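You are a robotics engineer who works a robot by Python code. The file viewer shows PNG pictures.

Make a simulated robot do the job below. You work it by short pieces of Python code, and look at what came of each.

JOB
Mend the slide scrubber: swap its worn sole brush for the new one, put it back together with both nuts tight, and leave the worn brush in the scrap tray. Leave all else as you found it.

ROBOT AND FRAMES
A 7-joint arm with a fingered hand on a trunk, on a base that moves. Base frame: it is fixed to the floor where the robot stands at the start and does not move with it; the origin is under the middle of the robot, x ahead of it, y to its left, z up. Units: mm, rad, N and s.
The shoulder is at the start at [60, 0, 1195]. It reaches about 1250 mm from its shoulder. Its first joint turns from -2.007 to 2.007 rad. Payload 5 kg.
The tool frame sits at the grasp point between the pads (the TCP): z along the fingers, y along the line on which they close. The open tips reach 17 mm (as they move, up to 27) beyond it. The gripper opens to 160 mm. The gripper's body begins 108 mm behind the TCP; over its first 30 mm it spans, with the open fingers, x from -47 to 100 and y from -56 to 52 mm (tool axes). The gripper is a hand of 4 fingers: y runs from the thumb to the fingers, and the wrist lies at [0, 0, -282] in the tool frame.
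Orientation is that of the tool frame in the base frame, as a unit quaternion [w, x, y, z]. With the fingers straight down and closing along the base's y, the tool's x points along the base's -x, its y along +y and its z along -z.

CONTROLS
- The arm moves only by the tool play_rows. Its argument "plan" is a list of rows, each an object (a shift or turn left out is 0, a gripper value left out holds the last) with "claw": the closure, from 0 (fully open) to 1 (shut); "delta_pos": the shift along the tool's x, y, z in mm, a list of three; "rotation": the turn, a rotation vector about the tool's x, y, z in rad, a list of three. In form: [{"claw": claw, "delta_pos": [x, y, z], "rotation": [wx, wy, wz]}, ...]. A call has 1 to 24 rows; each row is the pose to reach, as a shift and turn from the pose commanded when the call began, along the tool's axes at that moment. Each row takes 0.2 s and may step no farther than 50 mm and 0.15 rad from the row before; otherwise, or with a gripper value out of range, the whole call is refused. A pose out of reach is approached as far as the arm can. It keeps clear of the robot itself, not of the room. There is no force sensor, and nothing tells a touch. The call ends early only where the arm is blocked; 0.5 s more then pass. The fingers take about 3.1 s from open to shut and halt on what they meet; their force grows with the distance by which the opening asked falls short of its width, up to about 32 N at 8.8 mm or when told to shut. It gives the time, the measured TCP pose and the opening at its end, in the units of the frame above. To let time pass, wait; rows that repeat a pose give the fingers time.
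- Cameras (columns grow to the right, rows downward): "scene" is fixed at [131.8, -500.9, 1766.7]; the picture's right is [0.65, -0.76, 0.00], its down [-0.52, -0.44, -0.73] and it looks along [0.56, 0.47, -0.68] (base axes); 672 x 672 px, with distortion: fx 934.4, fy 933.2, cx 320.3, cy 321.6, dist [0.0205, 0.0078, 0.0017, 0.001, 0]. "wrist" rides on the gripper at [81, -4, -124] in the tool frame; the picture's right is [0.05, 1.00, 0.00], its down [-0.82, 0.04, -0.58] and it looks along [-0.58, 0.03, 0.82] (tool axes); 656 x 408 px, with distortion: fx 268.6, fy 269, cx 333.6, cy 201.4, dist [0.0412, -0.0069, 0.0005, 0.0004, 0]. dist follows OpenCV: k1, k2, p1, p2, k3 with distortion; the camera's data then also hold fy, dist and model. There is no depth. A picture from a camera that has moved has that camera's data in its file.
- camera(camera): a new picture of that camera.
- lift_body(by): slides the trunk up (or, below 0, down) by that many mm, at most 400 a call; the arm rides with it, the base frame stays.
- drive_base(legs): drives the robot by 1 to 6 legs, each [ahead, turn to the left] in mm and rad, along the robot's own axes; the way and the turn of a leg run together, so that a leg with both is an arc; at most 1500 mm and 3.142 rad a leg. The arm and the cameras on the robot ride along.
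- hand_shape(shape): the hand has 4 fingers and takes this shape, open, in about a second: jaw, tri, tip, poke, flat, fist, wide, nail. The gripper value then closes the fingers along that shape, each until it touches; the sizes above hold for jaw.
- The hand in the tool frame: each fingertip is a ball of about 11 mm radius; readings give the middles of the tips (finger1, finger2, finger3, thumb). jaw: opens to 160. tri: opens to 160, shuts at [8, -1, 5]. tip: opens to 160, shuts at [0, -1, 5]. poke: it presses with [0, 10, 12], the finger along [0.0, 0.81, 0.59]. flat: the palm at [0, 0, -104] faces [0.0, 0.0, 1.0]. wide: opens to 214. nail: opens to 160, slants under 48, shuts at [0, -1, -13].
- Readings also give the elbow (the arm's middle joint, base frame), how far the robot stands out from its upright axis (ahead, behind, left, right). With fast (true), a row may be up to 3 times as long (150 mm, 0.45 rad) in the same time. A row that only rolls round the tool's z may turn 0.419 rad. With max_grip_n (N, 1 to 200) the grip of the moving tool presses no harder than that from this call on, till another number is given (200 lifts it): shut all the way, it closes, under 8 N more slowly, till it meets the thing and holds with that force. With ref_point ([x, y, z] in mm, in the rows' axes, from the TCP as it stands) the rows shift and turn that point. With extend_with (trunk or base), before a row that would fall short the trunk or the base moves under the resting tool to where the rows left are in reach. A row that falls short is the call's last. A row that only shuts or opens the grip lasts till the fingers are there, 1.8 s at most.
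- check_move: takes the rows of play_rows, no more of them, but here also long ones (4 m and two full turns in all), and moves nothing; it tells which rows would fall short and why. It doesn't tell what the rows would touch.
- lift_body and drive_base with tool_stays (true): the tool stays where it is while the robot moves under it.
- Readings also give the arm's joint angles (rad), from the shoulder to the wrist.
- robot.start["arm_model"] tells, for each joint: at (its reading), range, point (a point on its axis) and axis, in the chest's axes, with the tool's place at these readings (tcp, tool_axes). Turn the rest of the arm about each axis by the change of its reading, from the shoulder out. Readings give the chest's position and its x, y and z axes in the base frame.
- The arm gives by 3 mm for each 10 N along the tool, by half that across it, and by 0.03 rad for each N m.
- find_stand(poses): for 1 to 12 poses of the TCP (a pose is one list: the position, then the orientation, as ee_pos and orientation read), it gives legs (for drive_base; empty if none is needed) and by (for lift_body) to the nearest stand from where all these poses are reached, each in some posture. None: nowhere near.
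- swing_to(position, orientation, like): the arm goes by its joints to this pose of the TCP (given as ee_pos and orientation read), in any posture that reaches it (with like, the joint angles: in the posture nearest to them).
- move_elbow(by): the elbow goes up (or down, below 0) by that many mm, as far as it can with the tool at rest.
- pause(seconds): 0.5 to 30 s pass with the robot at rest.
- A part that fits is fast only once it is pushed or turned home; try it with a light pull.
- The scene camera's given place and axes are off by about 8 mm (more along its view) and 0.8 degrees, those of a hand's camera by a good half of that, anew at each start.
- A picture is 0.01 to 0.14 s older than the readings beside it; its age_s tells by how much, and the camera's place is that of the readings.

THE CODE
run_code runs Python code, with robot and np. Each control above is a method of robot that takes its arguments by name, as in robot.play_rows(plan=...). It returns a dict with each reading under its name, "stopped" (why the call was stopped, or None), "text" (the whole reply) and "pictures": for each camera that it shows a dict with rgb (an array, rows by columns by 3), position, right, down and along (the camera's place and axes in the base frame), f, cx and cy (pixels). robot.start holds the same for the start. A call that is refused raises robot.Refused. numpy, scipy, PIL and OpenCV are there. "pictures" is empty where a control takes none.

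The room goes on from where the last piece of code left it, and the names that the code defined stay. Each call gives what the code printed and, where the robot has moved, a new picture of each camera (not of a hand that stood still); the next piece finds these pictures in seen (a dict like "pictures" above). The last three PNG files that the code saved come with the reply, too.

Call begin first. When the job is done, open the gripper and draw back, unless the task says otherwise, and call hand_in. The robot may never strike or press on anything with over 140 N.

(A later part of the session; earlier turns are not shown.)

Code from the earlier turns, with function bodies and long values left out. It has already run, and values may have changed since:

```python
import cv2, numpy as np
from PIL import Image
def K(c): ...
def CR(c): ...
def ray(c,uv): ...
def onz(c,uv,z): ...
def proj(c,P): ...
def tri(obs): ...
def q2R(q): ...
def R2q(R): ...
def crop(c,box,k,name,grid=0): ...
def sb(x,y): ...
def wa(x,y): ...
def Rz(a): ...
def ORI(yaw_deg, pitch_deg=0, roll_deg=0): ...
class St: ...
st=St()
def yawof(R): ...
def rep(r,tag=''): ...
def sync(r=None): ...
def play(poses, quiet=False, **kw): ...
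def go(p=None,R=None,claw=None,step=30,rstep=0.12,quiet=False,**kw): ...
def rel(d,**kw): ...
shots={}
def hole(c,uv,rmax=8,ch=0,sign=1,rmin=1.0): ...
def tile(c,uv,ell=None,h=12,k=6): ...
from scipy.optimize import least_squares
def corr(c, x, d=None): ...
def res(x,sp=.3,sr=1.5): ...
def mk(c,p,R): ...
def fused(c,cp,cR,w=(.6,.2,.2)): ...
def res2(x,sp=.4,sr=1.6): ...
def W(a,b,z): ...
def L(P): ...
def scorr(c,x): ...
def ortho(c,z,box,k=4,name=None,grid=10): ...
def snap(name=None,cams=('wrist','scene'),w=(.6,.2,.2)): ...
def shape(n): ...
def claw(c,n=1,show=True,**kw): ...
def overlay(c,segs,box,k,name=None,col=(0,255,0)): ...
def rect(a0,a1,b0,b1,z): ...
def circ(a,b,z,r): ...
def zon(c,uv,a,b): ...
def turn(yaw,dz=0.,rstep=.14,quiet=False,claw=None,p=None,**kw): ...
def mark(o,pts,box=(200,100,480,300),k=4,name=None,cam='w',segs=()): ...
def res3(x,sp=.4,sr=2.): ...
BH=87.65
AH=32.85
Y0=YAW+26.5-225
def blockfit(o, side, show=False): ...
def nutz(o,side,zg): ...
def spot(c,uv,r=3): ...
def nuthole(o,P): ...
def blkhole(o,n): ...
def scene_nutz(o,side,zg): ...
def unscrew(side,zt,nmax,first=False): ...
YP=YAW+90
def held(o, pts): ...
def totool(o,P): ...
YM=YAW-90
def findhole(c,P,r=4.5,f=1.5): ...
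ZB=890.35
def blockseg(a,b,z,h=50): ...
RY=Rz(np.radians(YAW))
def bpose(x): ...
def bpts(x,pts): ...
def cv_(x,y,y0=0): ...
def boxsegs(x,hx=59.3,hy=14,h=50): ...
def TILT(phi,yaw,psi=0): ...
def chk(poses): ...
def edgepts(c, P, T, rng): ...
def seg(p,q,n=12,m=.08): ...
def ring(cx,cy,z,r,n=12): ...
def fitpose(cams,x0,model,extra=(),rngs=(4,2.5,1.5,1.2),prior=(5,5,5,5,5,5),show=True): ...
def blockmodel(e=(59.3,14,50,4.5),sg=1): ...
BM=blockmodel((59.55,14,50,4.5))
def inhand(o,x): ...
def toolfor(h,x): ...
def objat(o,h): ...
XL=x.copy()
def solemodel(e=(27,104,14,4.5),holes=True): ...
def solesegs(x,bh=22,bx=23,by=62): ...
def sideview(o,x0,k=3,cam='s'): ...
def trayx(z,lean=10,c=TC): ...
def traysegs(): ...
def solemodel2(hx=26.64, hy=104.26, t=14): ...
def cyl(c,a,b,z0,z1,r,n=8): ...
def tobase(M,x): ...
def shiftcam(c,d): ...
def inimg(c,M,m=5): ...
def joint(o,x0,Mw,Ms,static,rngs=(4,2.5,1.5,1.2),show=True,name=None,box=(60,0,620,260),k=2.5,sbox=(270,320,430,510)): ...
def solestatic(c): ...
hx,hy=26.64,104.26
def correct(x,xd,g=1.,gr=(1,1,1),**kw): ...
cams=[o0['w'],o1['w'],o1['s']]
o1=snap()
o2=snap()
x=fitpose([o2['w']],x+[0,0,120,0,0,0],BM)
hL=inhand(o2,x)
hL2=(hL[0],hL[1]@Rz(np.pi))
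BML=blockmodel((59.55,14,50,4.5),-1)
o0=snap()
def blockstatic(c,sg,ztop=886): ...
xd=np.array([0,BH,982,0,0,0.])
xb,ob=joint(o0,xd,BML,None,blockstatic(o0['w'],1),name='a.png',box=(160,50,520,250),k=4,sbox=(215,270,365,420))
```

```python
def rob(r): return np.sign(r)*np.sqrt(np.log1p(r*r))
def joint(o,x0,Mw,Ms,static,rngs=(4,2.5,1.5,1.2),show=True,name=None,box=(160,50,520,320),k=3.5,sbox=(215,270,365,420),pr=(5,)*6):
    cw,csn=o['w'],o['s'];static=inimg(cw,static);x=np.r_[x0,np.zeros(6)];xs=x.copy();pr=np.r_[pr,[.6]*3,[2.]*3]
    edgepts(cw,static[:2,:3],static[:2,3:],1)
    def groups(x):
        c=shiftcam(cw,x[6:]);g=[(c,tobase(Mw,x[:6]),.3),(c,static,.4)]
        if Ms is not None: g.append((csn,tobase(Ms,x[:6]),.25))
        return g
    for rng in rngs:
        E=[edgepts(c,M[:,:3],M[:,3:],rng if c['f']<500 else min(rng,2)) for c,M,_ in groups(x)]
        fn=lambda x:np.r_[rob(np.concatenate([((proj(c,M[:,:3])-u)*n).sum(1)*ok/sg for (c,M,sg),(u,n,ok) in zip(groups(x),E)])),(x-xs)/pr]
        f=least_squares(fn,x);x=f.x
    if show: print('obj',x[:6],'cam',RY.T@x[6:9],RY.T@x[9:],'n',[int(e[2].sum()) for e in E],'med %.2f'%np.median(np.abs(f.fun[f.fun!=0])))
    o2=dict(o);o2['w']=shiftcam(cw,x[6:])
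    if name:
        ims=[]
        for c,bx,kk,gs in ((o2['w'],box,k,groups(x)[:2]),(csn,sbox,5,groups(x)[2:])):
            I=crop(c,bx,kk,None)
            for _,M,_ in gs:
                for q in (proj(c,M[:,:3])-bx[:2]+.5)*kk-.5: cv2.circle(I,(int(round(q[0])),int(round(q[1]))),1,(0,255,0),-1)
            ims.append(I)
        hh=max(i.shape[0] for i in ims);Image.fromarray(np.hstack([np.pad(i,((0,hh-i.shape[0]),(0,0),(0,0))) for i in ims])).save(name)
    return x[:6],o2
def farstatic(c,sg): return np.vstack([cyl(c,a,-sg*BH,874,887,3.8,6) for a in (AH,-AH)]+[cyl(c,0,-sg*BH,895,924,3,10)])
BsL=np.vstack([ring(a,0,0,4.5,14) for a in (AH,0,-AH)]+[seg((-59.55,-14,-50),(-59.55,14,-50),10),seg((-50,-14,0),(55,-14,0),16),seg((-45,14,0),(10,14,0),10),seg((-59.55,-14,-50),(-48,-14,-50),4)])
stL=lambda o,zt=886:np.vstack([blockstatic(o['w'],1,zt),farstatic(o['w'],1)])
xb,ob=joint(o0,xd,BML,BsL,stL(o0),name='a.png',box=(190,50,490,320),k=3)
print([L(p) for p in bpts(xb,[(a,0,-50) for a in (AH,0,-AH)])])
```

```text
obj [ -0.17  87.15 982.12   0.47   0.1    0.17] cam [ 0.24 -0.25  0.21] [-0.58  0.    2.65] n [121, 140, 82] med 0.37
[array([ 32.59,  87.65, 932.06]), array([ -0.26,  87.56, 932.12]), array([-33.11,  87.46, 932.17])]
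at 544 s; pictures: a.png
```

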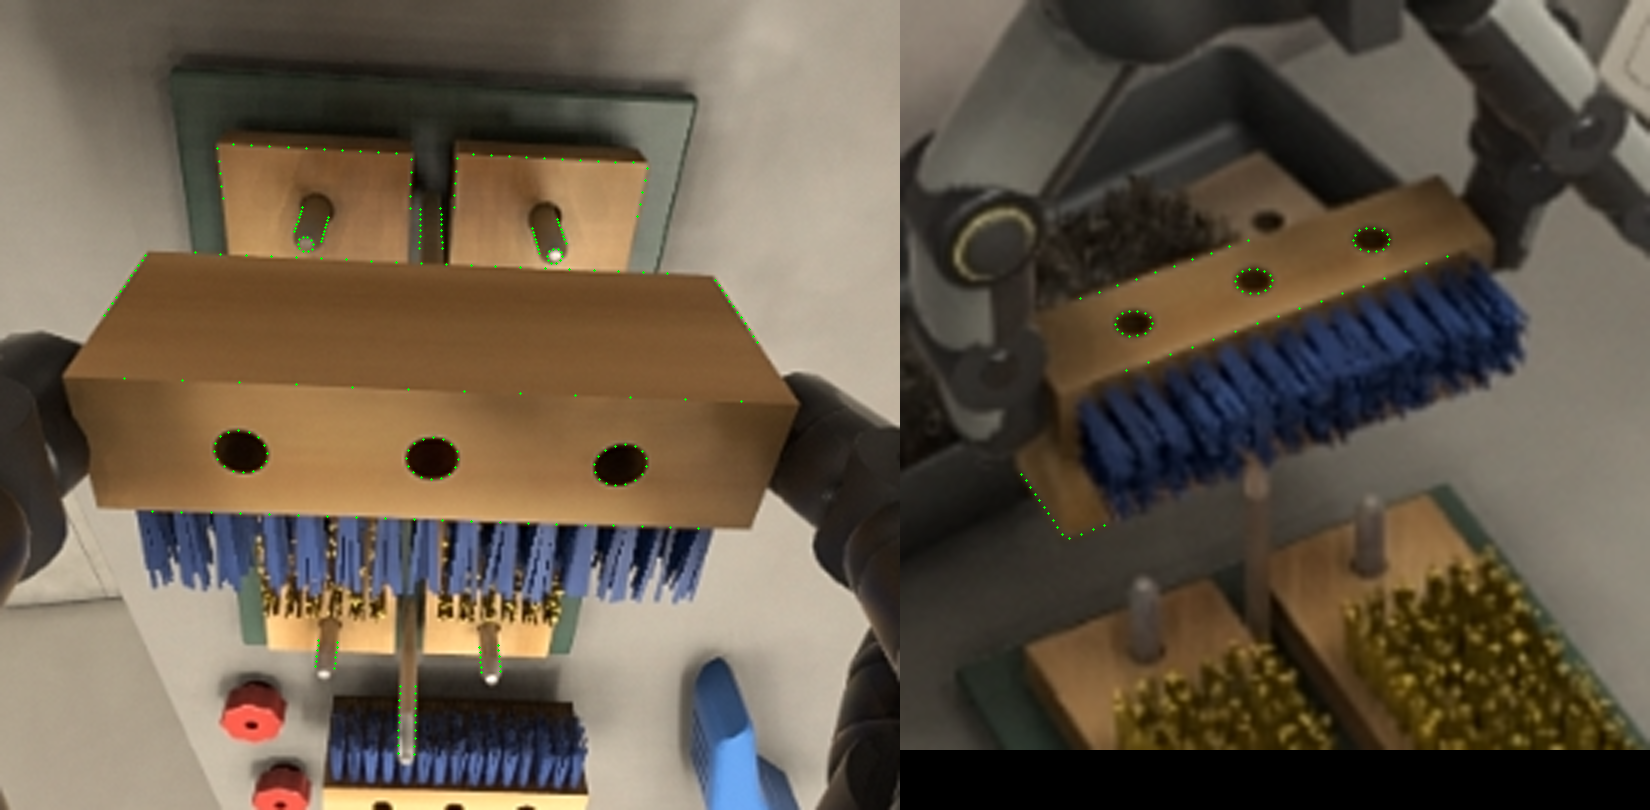

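```python
correct(xb,[0,BH,980,0,0,0],gr=(.8,.8,.8),quiet=True)
rel([0,0,-10],step=1.2,quiet=True);o0=snap()
xb,ob=joint(o0,[0,BH,970,0,0,0],BML,BsL,stL(o0,878))
assert abs(xb[2]-970)<2 and abs(xb[3])<1.5
rel([0,0,-25],step=2.5);o0=snap()
def lowstatic(c,sg):
    M=[]
    for xs_ in ([33.13,.6,864.3,0,0,-.09],[-32.83,-.09,864.3,0,0,-.09]):
        M.append(tobase(np.vstack([seg((-hx,sg*hy,0),(hx,sg*hy,0),12),seg((hx,sg*hy,0),(hx,sg*94,0),5),seg((-hx,sg*hy,0),(-hx,sg*94,0),5)]),xs_))
    return np.vstack(M)
xb,ob=joint(o0,[0,BH,945,0,0,0],BML,BsL,np.vstack([lowstatic(o0['w'],1),farstatic(o0['w'],1)]),name='a.png',box=(190,50,490,350),k=3,sbox=(215,290,365,440))
print([L(p) for p in bpts(xb,[(a,0,-50) for a in (AH,0,-AH)])])
```

```text
obj [ -0.52  86.91 970.08   0.01  -0.1   -0.32] cam [-0.41 -1.34  0.46] [-1.14 -1.13 -0.83] n [122, 126, 82] med 0.40
 t 549.3 p [764.7  70.6 939.8] err [0.22 1.11 2.15] rerr(mrad) [ 0.3  1.9 -3.1] yaw -112.1 w 118.8 
obj [ -0.69  88.03 945.8    0.06  -0.17  -0.3 ] cam [-0.51 -0.53  0.69] [-1.29 -1.85 -1.31] n [120, 88, 77] med 0.37
[array([ 32.31,  87.91, 895.9 ]), array([ -0.54,  88.09, 895.8 ]), array([-33.39,  88.26, 895.7 ])]
at 549 s; pictures: scene, wrist, a.png
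```

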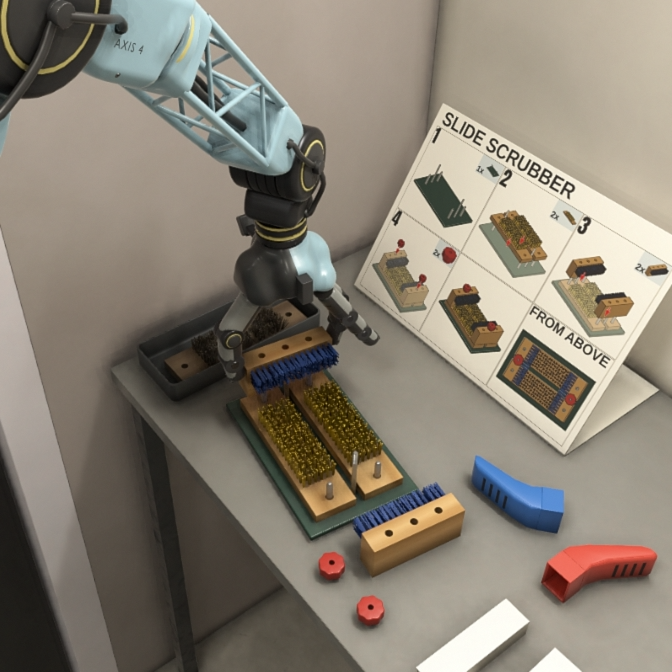

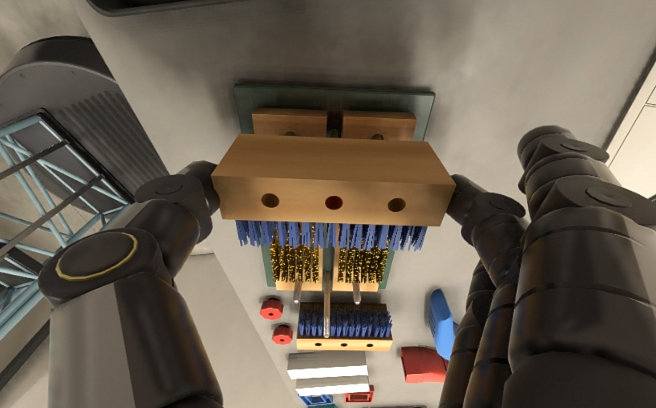

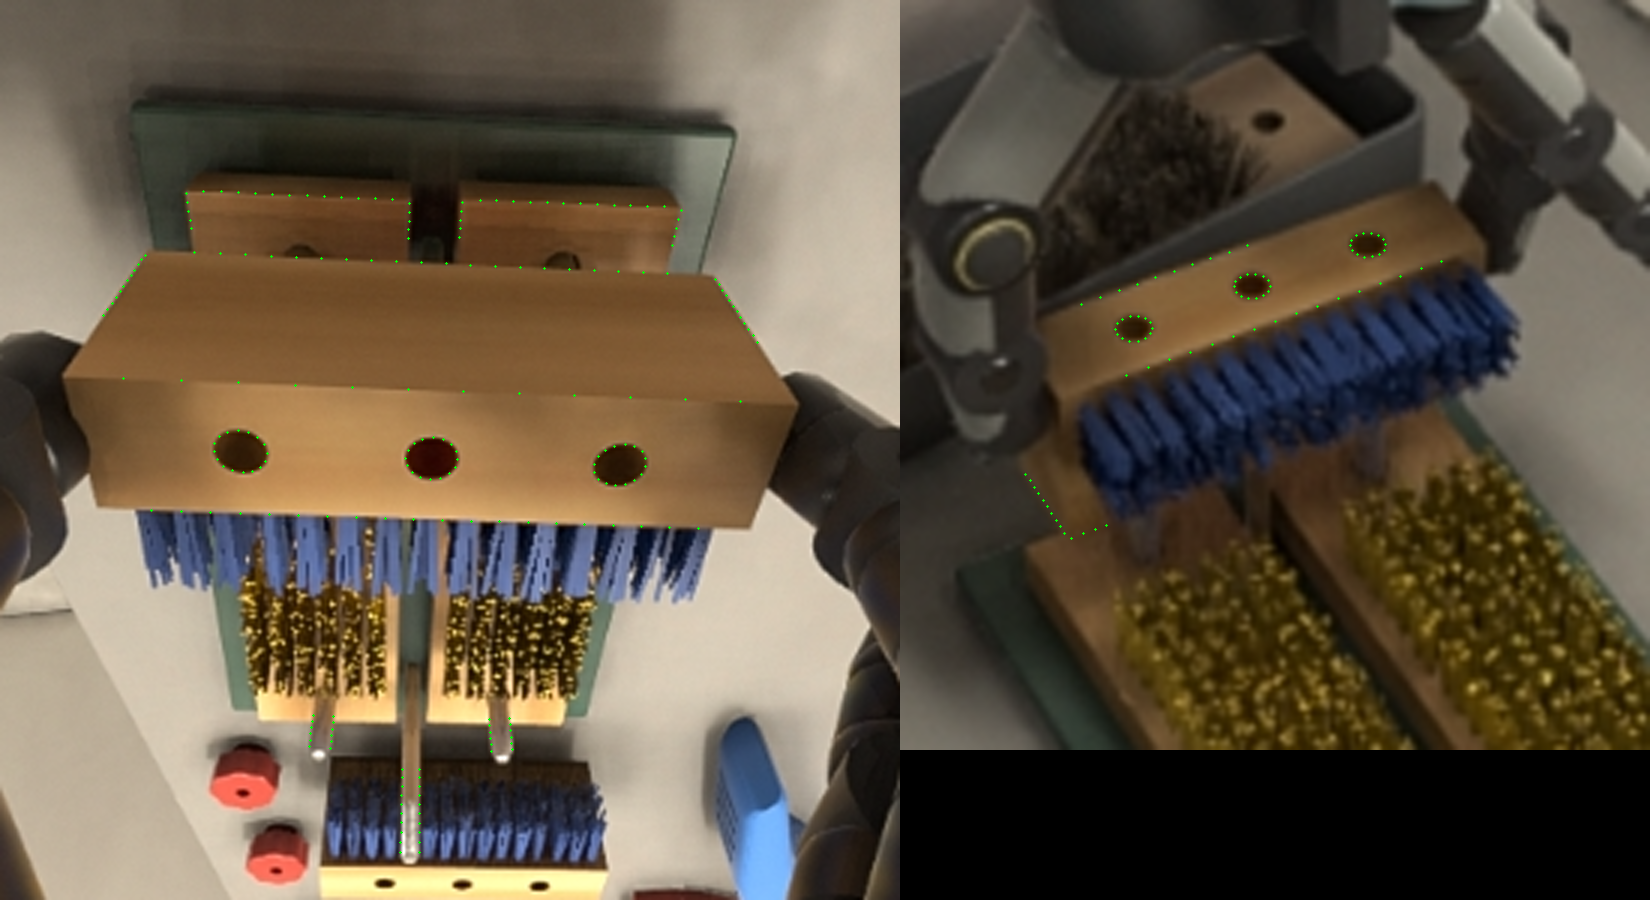

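```python
correct(xb,[0,BH,944,0,0,0],g=.8,gr=(0,.5,.8),quiet=True)
rel([0,0,-12],step=1.2,quiet=True);o0=snap()
stl=lambda o,sg:np.vstack([lowstatic(o['w'],sg),farstatic(o['w'],sg)])
xb,ob=joint(o0,[0,BH,932.5,0,0,0],BML,BsL,stl(o0,1))
assert abs(xb[2]-932.5)<2 and abs(xb[3])<1.5
rel([0,0,-(xb[2]-914.4)-2],step=1.5);o0=snap()
xb,ob=joint(o0,[0,BH,914.5,0,0,0],BML,BsL,stl(o0,1),name='a.png',box=(190,50,490,380),k=3,sbox=(215,300,365,450))
```

```text
obj [  0.2   88.49 931.59   0.16  -0.11   0.15] cam [0.11 0.57 0.12] [ 0.59 -0.25  0.88] n [122, 73, 72] med 0.40
 t 554.9 p [765.7  69.4 906.9] err [0.84 0.39 1.89] rerr(mrad) [-0.2  0.6  1.6] yaw -111.6 w 118.7 
obj [  0.13  87.82 914.26  -0.13   0.08   0.1 ] cam [-0.08 -0.54  1.32] [-0.25  0.52 -0.21] n [118, 72, 60] med 0.37
at 555 s; pictures: scene, wrist, a.png
```

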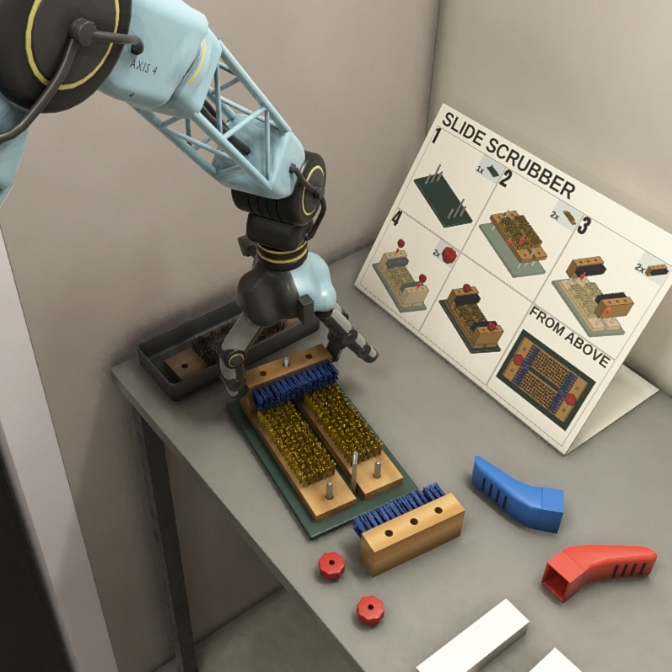

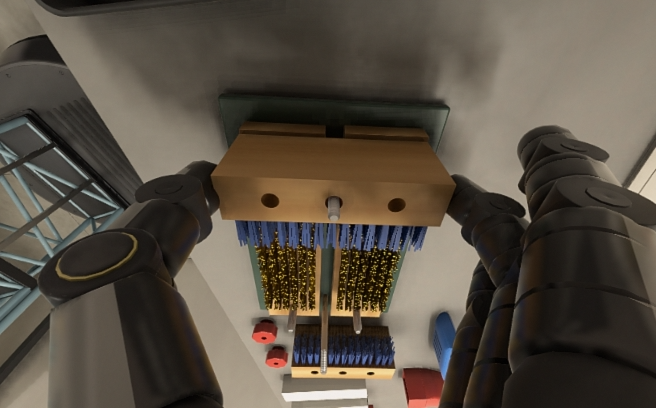

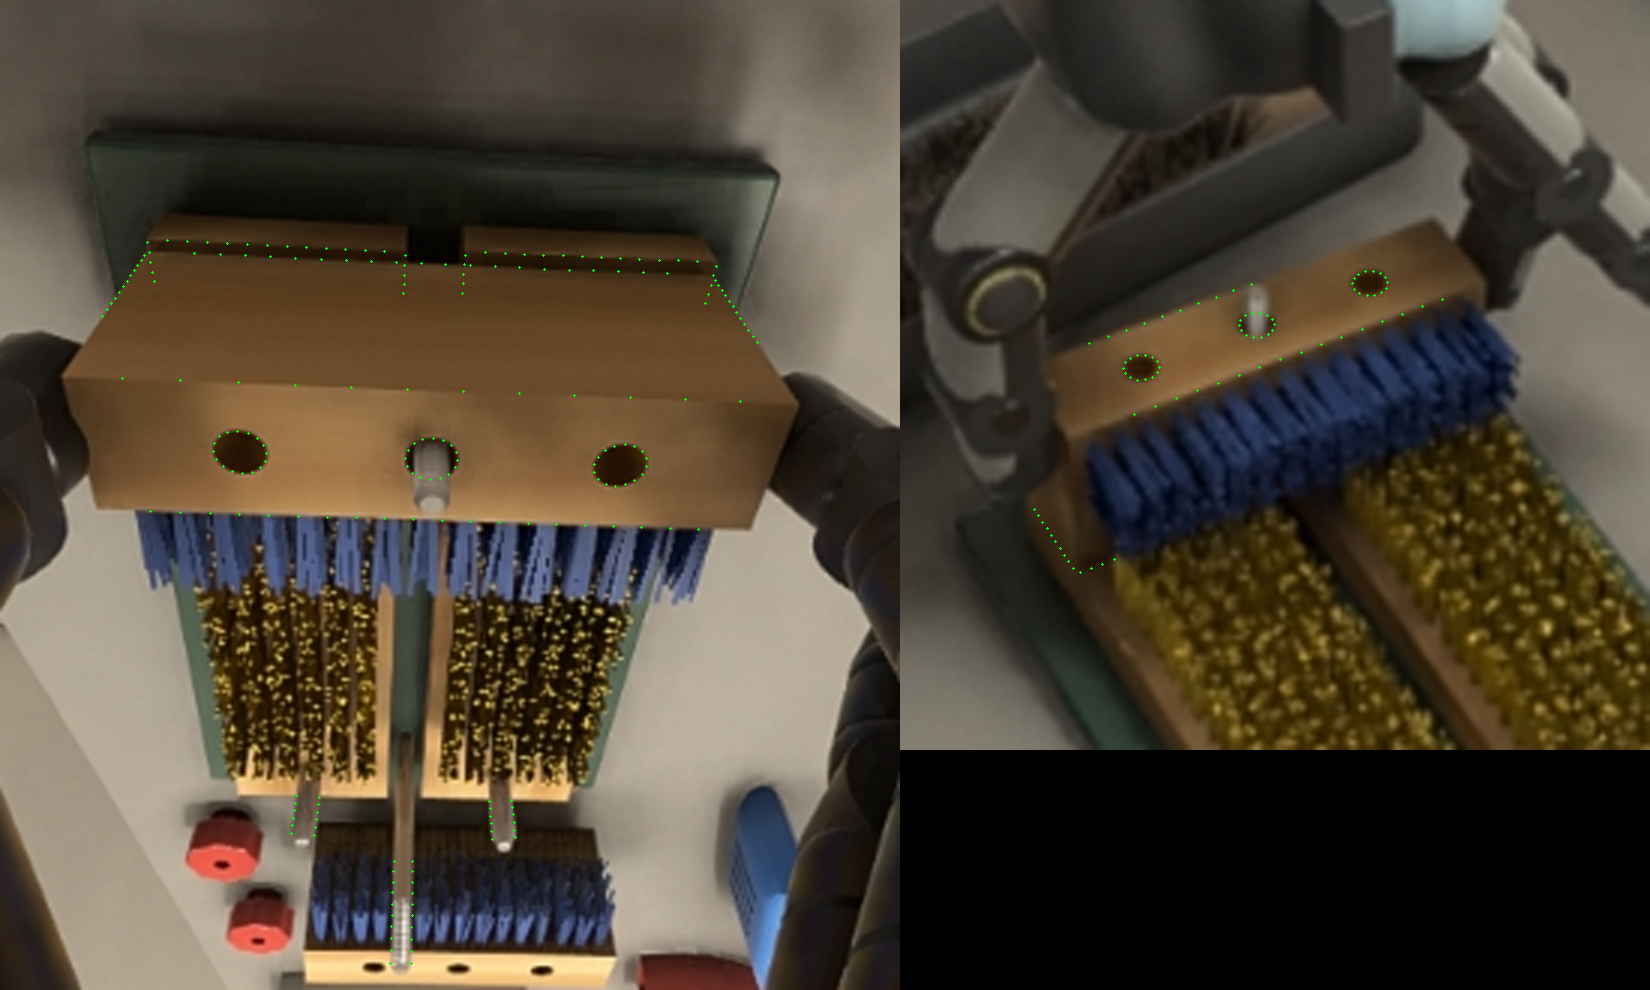

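```python
claw(.2,1);claw(.1,2)
rel([0,0,35],step=7,quiet=True)
go(W(0,BH,1000),ORI(YM),quiet=True);st.yaw=YM
turn(YP,p=W(23.6,-178.9,1000),quiet=True)
go(W(23.6,-178.9,915),quiet=True)
go(W(23.6,-178.9,883.2),step=5);o0=snap()
x=fitpose([o0['w']],[24.1,-178.9,ZB,0,0,0],BM)
claw(.22,1);claw(1.,5,max_grip_n=25);o1=snap();x=fitpose([o1['w']],x,BM)
rel([0,0,10],step=2.5,quiet=True);rel([0,0,100],step=15);o2=snap()
x=fitpose([o2['w']],x+[0,0,110,0,0,0],BM);hR=inhand(o2,x);print(hR[0])
go(*toolfor(hR,[0,-BH,995,0,0,0]),step=15,quiet=True)
go(*toolfor(hR,[0,-BH,982,0,0,0]),step=2);o0=snap()
BsR=np.vstack([ring(a,0,0,4.5,14) for a in (AH,0)]+[seg((-55,-14,-50),(59,-14,-50),20),seg((59.55,-14,-50),(59.55,-14,-10),8),seg((-20,14,0),(30,14,0),10)])
stR=lambda o,zt=886:np.vstack([blockstatic(o['w'],-1,zt),tobase(np.vstack([ring(a,0,0,4.5,12) for a in (AH,-AH)]+[seg((-58,14,0),(58,14,0),14)]),[0.1,87.8,914.3,0,0,0])])
xb,ob=joint(o0,[0,-BH,982,0,0,0],BM,BsR,stR(o0),name='a.png',box=(190,50,490,320),k=3,sbox=(280,370,430,520))
print([L(p) for p in bpts(xb,[(a,0,-50) for a in (AH,0,-AH)])])
```

```text
claw 0.200 t 556.2 w 133.2 [[29.4, 109.4, -2.2], [-0.1, 73.8, 7.1], [-29.6, 108.4, -0.7], [-0.1, -76.6, 4.6]]
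claw 0.100 t 557.4 w 144.9 [[29.8, 122.4, -11.9], [-0.1, 82.7, 7.2], [-30.1, 124.3, -14.6], [0.0, -84.9, 3.4]]
 t 568.2 p [ 686.4 -186.7  884.6] err [-0.19  0.69  1.4 ] rerr(mrad) [4.4 0.6 5. ] yaw 68.7 w 145.0 
pose [  24.39 -179.4   890.25    0.05   -0.11   -0.07] n 122 / 124 med 0.104
claw 0.220 t 569.7 w 123.0 [[29.9, 123.9, -13.8], [-0.4, 71.4, 6.1], [-29.9, 124.0, -14.2], [0.3, -74.3, 3.4]]
claw 1.000 t 571.8 w 114.1 [[30.3, 100.0, 2.9], [0.2, 65.7, 6.0], [-30.1, 102.7, 0.8], [0.3, -69.9, 4.3]]
pose [  24.57 -179.17  889.95    0.06   -0.05   -0.1 ] n 121 / 124 med 0.095
 t 574.8 p [ 686.5 -188.3  995.5] err [-0.09 -0.91  2.3 ] rerr(mrad) [4.4 0.6 2.2] yaw 68.5 w 120.0 
pose [  24.75 -179.34 1000.89   -0.99   -0.52   -0.11] n 121 / 124 med 0.1
[ 0.2  -1.16 -7.  ]
 t 578.2 p [696.6 -94.6 974.1] err [-0.68 -1.48 -0.92] rerr(mrad) [ 1.8  3.7 -4.5] yaw 68.2 w 120.0 
obj [ -0.05 -88.53 982.26  -0.15   0.19  -0.16] cam [ 0.01 -0.47  0.74] [ 0.32  2.42 -1.34] n [120, 138, 64] med 0.32
[array([ 32.63, -88.75, 932.15]), array([ -0.22, -88.66, 932.26]), array([-33.07, -88.57, 932.37])]
at 578 s; pictures: scene, wrist, a.png
```

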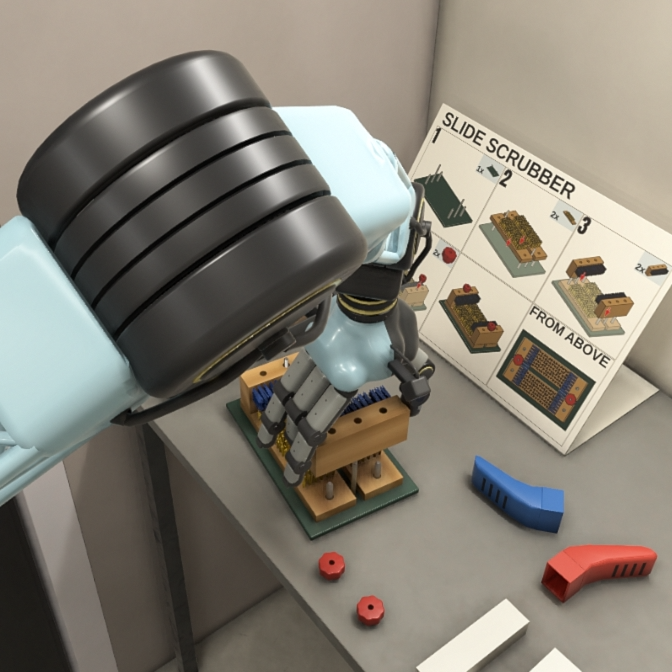

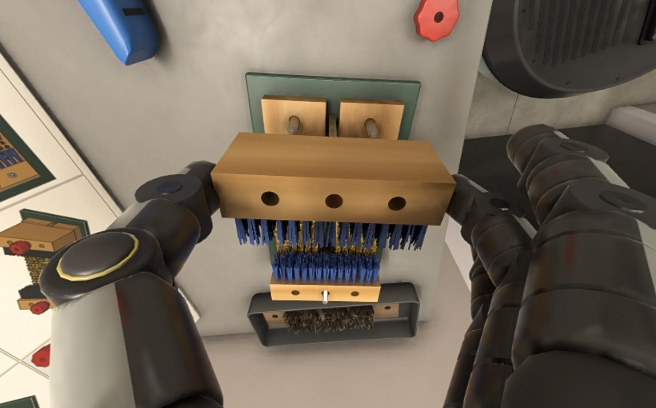

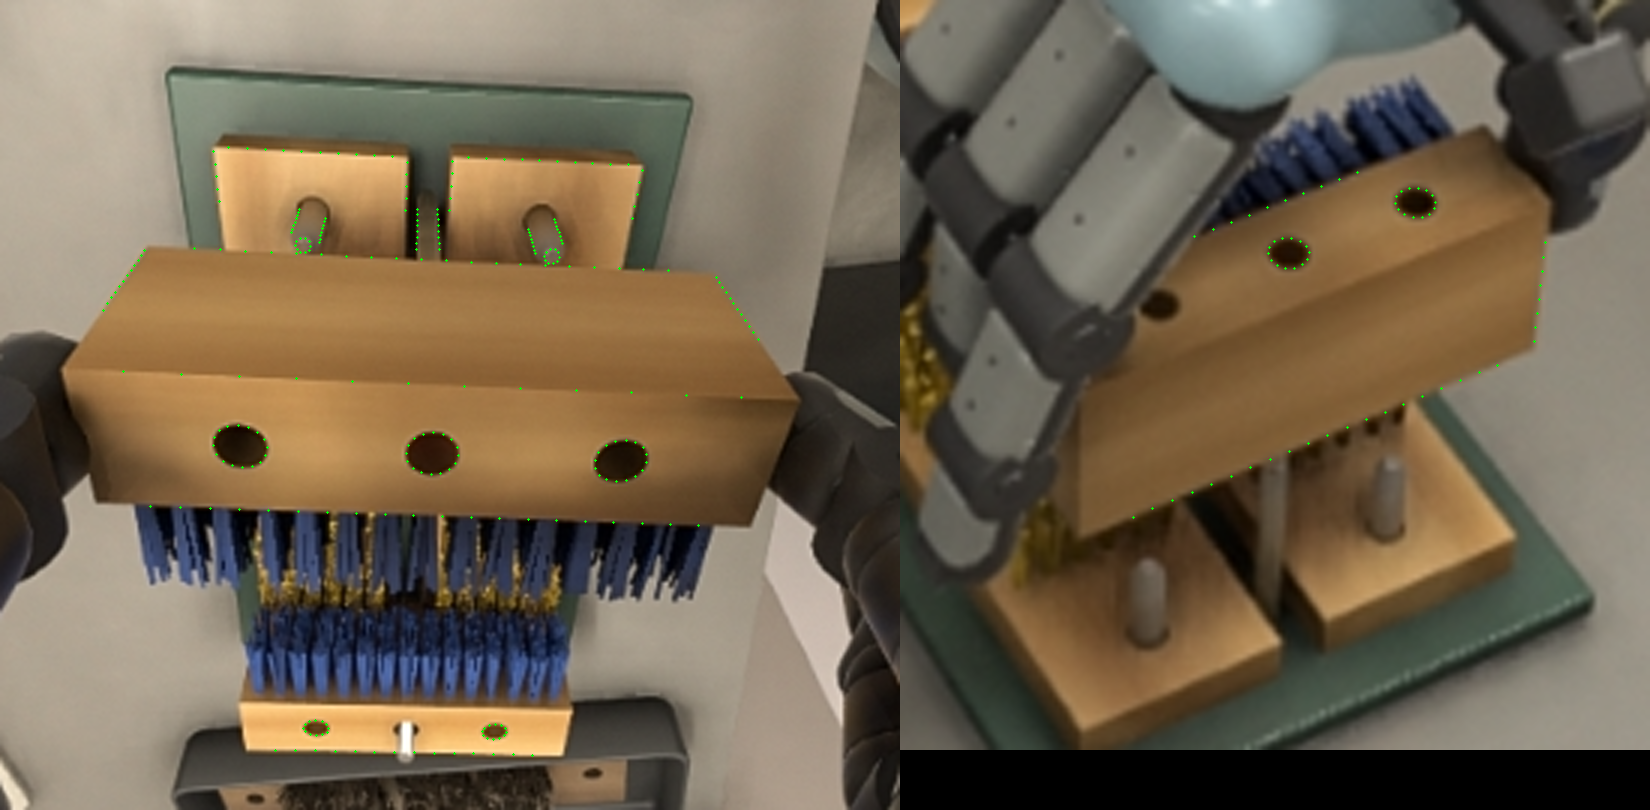

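```python
farR=tobase(np.vstack([ring(a,0,0,4.5,12) for a in (AH,-AH)]+[seg((-58,14,0),(58,14,0),14)]),[0.1,87.8,914.3,0,0,0])
str_=lambda o:np.vstack([lowstatic(o['w'],-1),farR])
correct(xb,[0,-BH,980,0,0,0],g=.9,gr=(.5,.5,.8),quiet=True)
rel([0,0,-10],step=1.2,quiet=True);o0=snap()
xb,ob=joint(o0,[0,-BH,970,0,0,0],BM,BsR,stR(o0,878))
assert abs(xb[2]-970)<2 and abs(xb[3])<1.5
rel([0,0,-24],step=2.5,quiet=True);o0=snap()
xb,ob=joint(o0,[0,-BH,946,0,0,0],BM,BsR,str_(o0))
assert abs(xb[2]-946)<2 and abs(xb[3])<1.5
correct(xb,[0,-BH,944,0,0,0],g=.8,gr=(.5,.5,.8),quiet=True)
rel([0,0,-12],step=1.2,quiet=True);o0=snap()
xb,ob=joint(o0,[0,-BH,932.5,0,0,0],BM,BsR,str_(o0))
assert abs(xb[2]-932.5)<2 and abs(xb[3])<1.5
rel([0,0,-(xb[2]-914.4)-2],step=1.5);o0=snap()
xb,ob=joint(o0,[0,-BH,914.5,0,0,0],BM,BsR,str_(o0),name='a.png',box=(190,50,490,390),k=3,sbox=(280,400,430,550))
```

```text
obj [ -0.01 -87.18 970.02  -0.28   0.13  -0.17] cam [-0.08 -0.14  0.73] [-1.61  2.8  -2.37] n [121, 122, 65] med 0.35
obj [ -0.32 -86.1  946.67  -0.29   0.13  -0.22] cam [-0.22  0.6   0.79] [-1.54  3.52 -3.38] n [123, 82, 66] med 0.33
obj [  0.4  -87.84 932.54   0.07  -0.04   0.24] cam [0.12 0.01 0.44] [ 1.33  1.96 -0.29] n [122, 82, 65] med 0.35
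 t 589.1 p [696.8 -93.2 906.9] err [-0.62  0.42  2.19] rerr(mrad) [ 2.7  2.6 -1.5] yaw 68.7 w 119.9 
obj [ -0.23 -87.74 914.21   0.16  -0.05   0.27] cam [-0.13  0.23  1.57] [ 1.92  0.91 -0.33] n [113, 68, 57] med 0.37
at 589 s; pictures: scene, wrist, a.png
```

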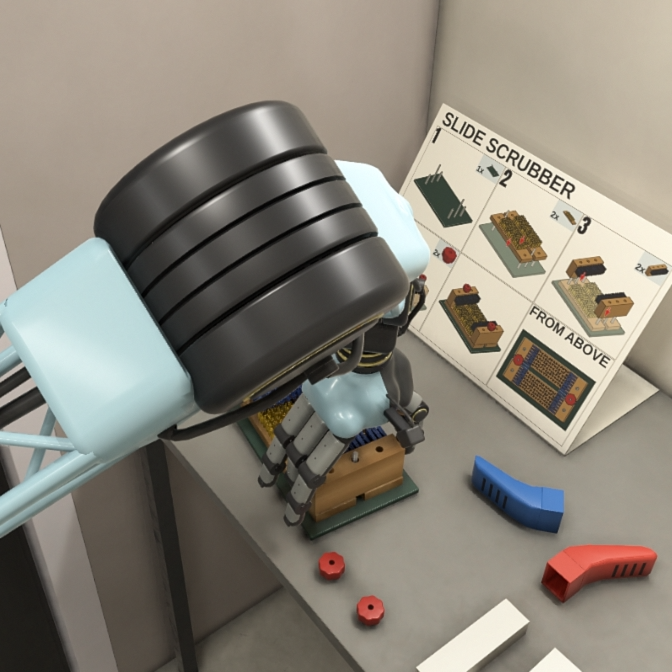

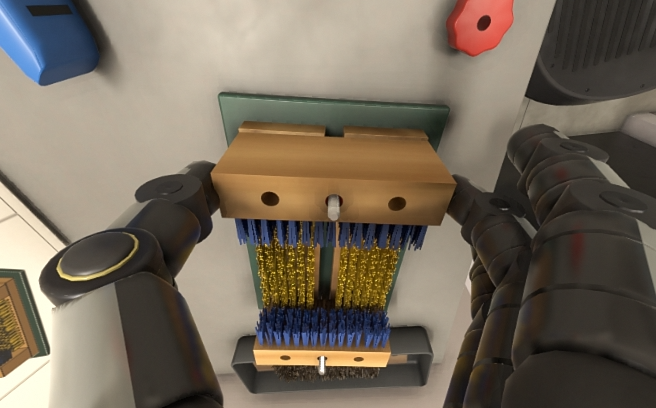

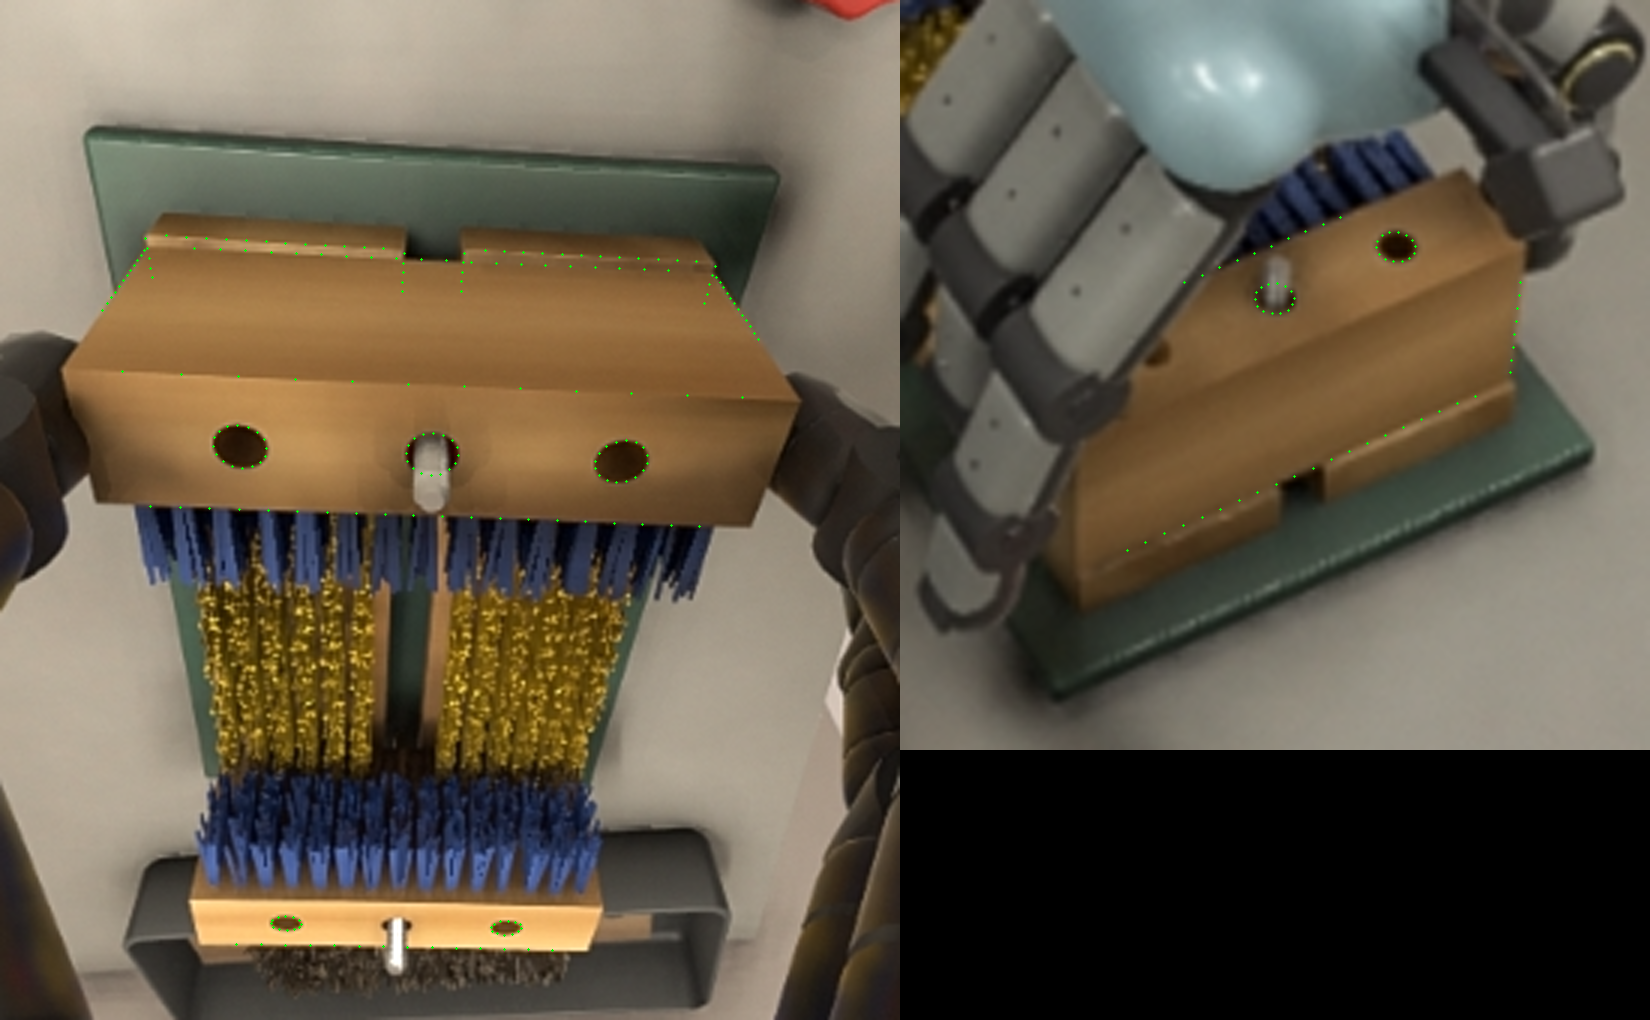

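```python
claw(.2,1);claw(.1,2)
rel([0,0,35],step=7,quiet=True)
go(W(0,-BH,990),ORI(YP),quiet=True);st.yaw=YP
claw(.7,2,max_grip_n=200)
Y1=Y0+270
turn(Y1,p=W(-66,-200,975),quiet=True)
go(W(-66,-195,935),quiet=True);oa=snap()
go(W(-64,-232,900),quiet=True);ob=snap()
ZN=859.4;NP={}
for n,g in (('R',(-72.4,-164.5)),('L',(-64,-232))):
    P=W(*g,ZN);ob_=[(c,findhole(c,P,3.3,1.8)) for c in (oa['w'],ob['w'],o0['s'])]
    Pt,e=tri(ob_);print(n,L(Pt),e,[L(onz(c,u,ZN)) for c,u in ob_]);NP[n]=L(Pt)
Image.fromarray(np.hstack([ortho(c,ZN,(NP[n][0]-25,NP[n][0]+25,NP[n][1]-25,NP[n][1]+25),8) for c,n in ((oa['w'],'L'),(ob['w'],'L'),(oa['w'],'R'),(ob['w'],'R'))])).save('a.png')
```

```text
claw 0.200 t 590.2 w 130.5 [[30.3, 98.3, 2.0], [0.0, 71.9, 6.2], [-30.5, 99.6, 2.4], [-0.1, -75.7, 5.5]]
claw 0.100 t 591.5 w 145.9 [[30.5, 122.4, -12.0], [0.6, 82.4, 6.8], [-30.3, 121.8, -12.2], [0.3, -85.0, 4.8]]
claw 0.700 t 596.8 w 46.5 [[30.2, 122.2, -12.3], [0.3, 34.0, 6.6], [-30.5, 122.1, -12.0], [0.1, -36.9, 3.6]]
R [ -72.06 -163.99  858.72] [0.2, 0.4, 0.2] [array([ -71.93, -164.22,  859.4 ]), array([ -72.47, -164.85,  859.4 ]), array([ -72.11, -164.32,  859.4 ])]
L [ -62.43 -232.28  859.4 ] [0.3, 0.4, 0.2] [array([ -62.25, -232.1 ,  859.4 ]), array([ -62.85, -232.5 ,  859.4 ]), array([ -62.18, -232.25,  859.4 ])]
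at 600 s; pictures: scene, wrist, a.png
```

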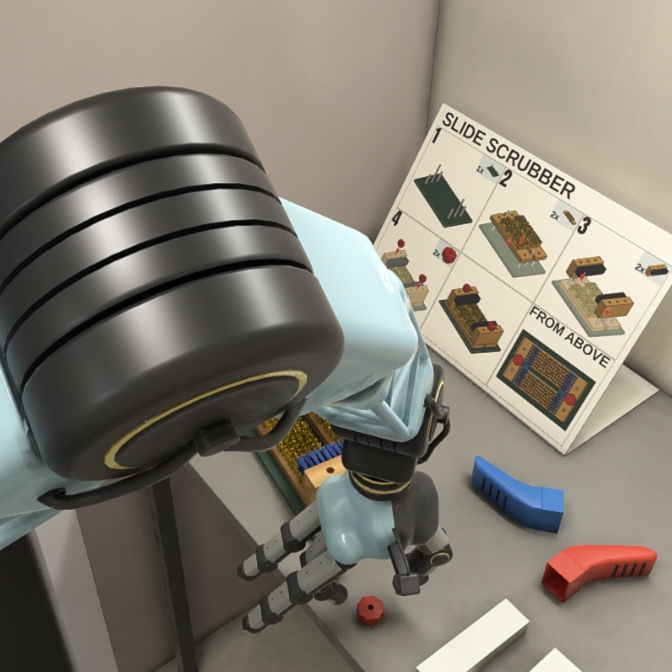

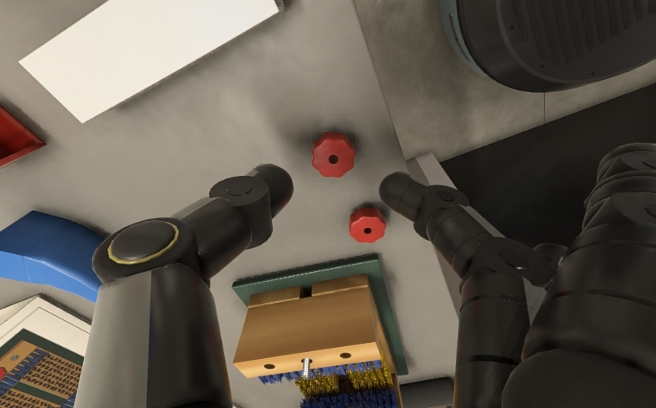

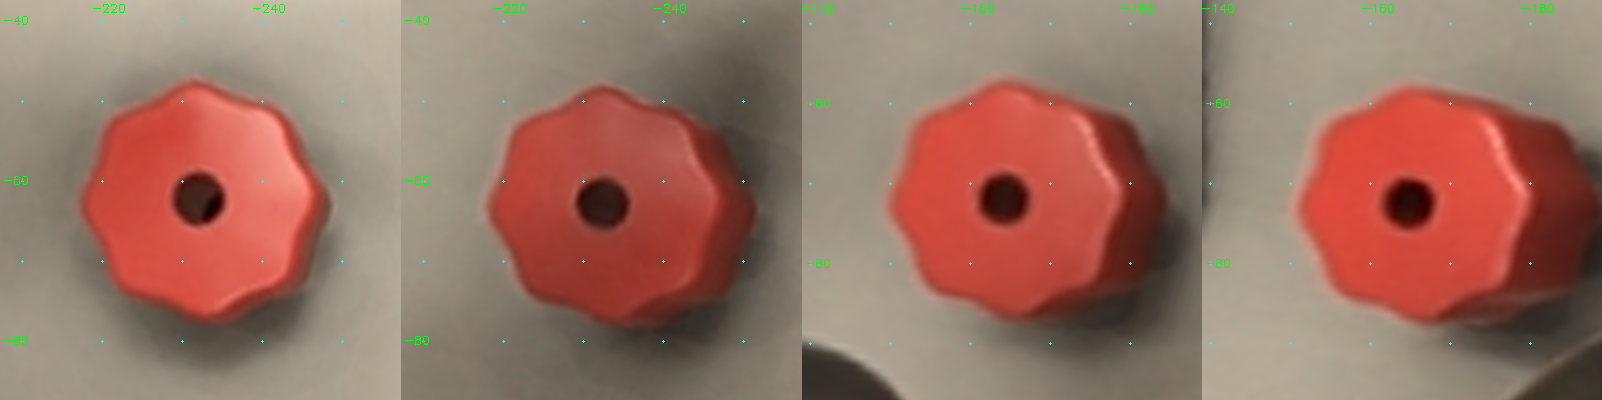

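```python
def picknut(a,b):
    go(W(a,b,880),quiet=True);go(W(a,b,859.7),step=4,quiet=True)
    claw(.8,1,show=False);claw(1.,5)
    rel([0,0,10],step=3,quiet=True);rel([0,0,120],step=20,quiet=True);o=snap();print('nut px',nuthole(o,o['cp']),st.last['width']);return o
def nutfit(o,sg,z,name=None,studtop=True):
    c=o['w'];xb_=[0.1,87.8,914.3,0,0,0.1] if sg>0 else [-.2,-87.74,914.3,0,0,.25]
    S=[tobase(np.vstack([ring(-AH,0,0,4.5,16),seg((-59.55,14,0),(-59.55,-14,0),8),seg((-59,-14,0),(-20,-14,0),10),seg((-59,14,0),(-38,14,0),6)]),xb_)]
    if z>948: S+=[tobase(np.vstack([ring(AH,0,0,4.5,16),seg((20,-14,0),(59,-14,0),10)]),xb_)]
    if z>955: S+=[cyl(c,0,sg*BH,916,922,3,5)]
    M=ring(0,0,0,3.25,20)
    # start from the hole as each camera sees it
    P=W(0,sg*BH,z);Pt,e=tri([(c,nuthole(o,P)),(o['s'],findhole(o['s'],P,3.3,1.6))])
    x,o2=joint(o,np.r_[L(Pt),0,0,0],M,M,np.vstack(S),name=name,box=(250,110,450,240),k=5,sbox=(255,310,315,390) if sg>0 else (325,405,385,485),pr=(5,5,5,.1,.1,.1),rngs=(2.5,1.5,1.2))
    return x,o2
o=picknut(-62.35,-232.25)
go(W(0,BH,985),step=25,quiet=True)
go(W(0,BH,960),step=5,quiet=True);o0=snap()
x,ob=nutfit(o0,1,960,'a.png')
```

```text
claw 1.000 t 605.6 w 25.3 [[29.0, 98.8, 2.9], [-0.1, 21.1, 4.7], [-30.2, 96.7, 4.1], [-0.1, -23.0, 3.2]]
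nut px [336.34 193.76] 25.3
obj [ -0.23  86.44 960.23  -0.01   0.    -0.  ] cam [-0.12 -1.17  0.05] [-0.54 -0.23  0.71] n [20, 63, 20] med 0.28
at 613 s; pictures: scene, wrist, a.png
```

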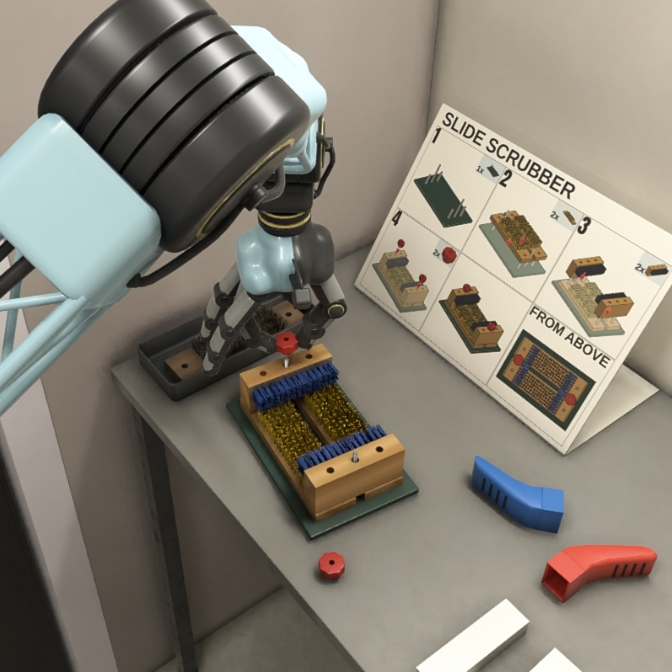

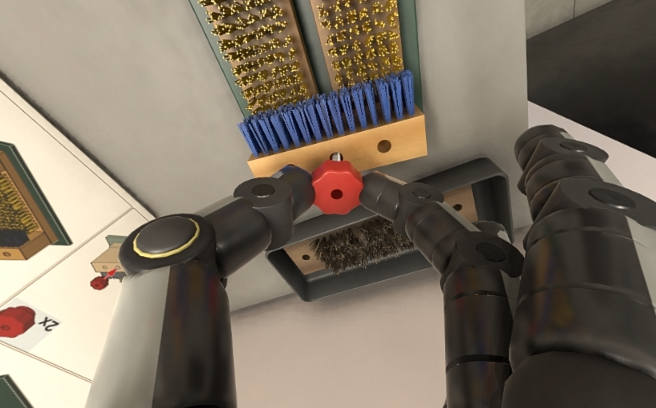

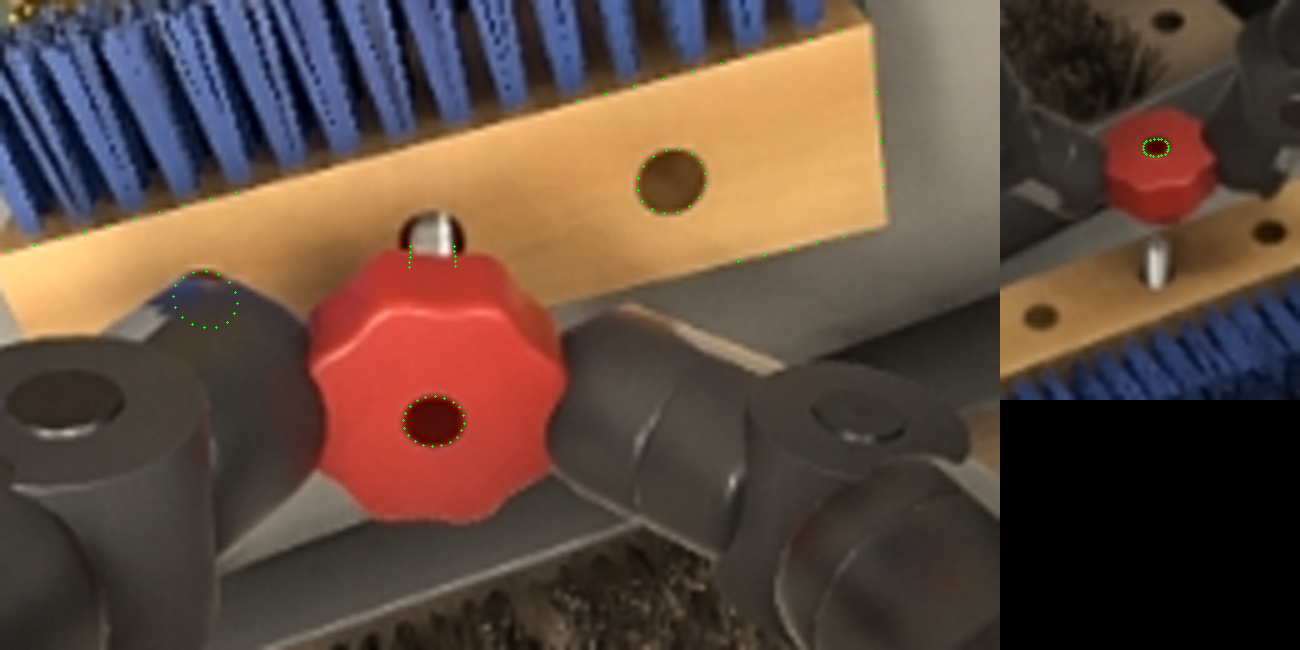

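```python
def centre(sg,x,z=949,n=4,tol=.3):
    for it in range(n):
        go(st.p+RY@np.array([.85*(0-x[0]),.85*(sg*BH-x[1]),z-x[2]]),step=2,quiet=True)
        o0=snap();x,ob=nutfit(o0,sg,z,'a.png')
        if np.hypot(x[0],x[1]-sg*BH)<tol: break
    print(L(st.p));return x
x=centre(1,x)
```

```text
obj [  0.27  87.47 949.9   -0.01   0.    -0.  ] cam [ 0.37 -0.73  0.04] [-0.13 -0.19  0.27] n [20, 51, 20] med 0.26
obj [  0.49  87.82 948.91  -0.01   0.     0.  ] cam [ 0.33 -0.89  0.14] [-0.02 -0.07  0.6 ] n [20, 52, 20] med 0.26
obj [ -0.33  87.61 948.37  -0.01   0.    -0.  ] cam [ 0.8  -0.82 -0.06] [-0.06 -0.3   0.05] n [20, 51, 20] med 0.26
obj [ -1.04  87.   948.85  -0.01   0.    -0.  ] cam [-0.09 -1.13 -0.43] [-0.57 -0.51  0.94] n [20, 52, 20] med 0.35
[ -0.17  88.72 948.59]
at 616 s; pictures: scene, wrist, a.png
```

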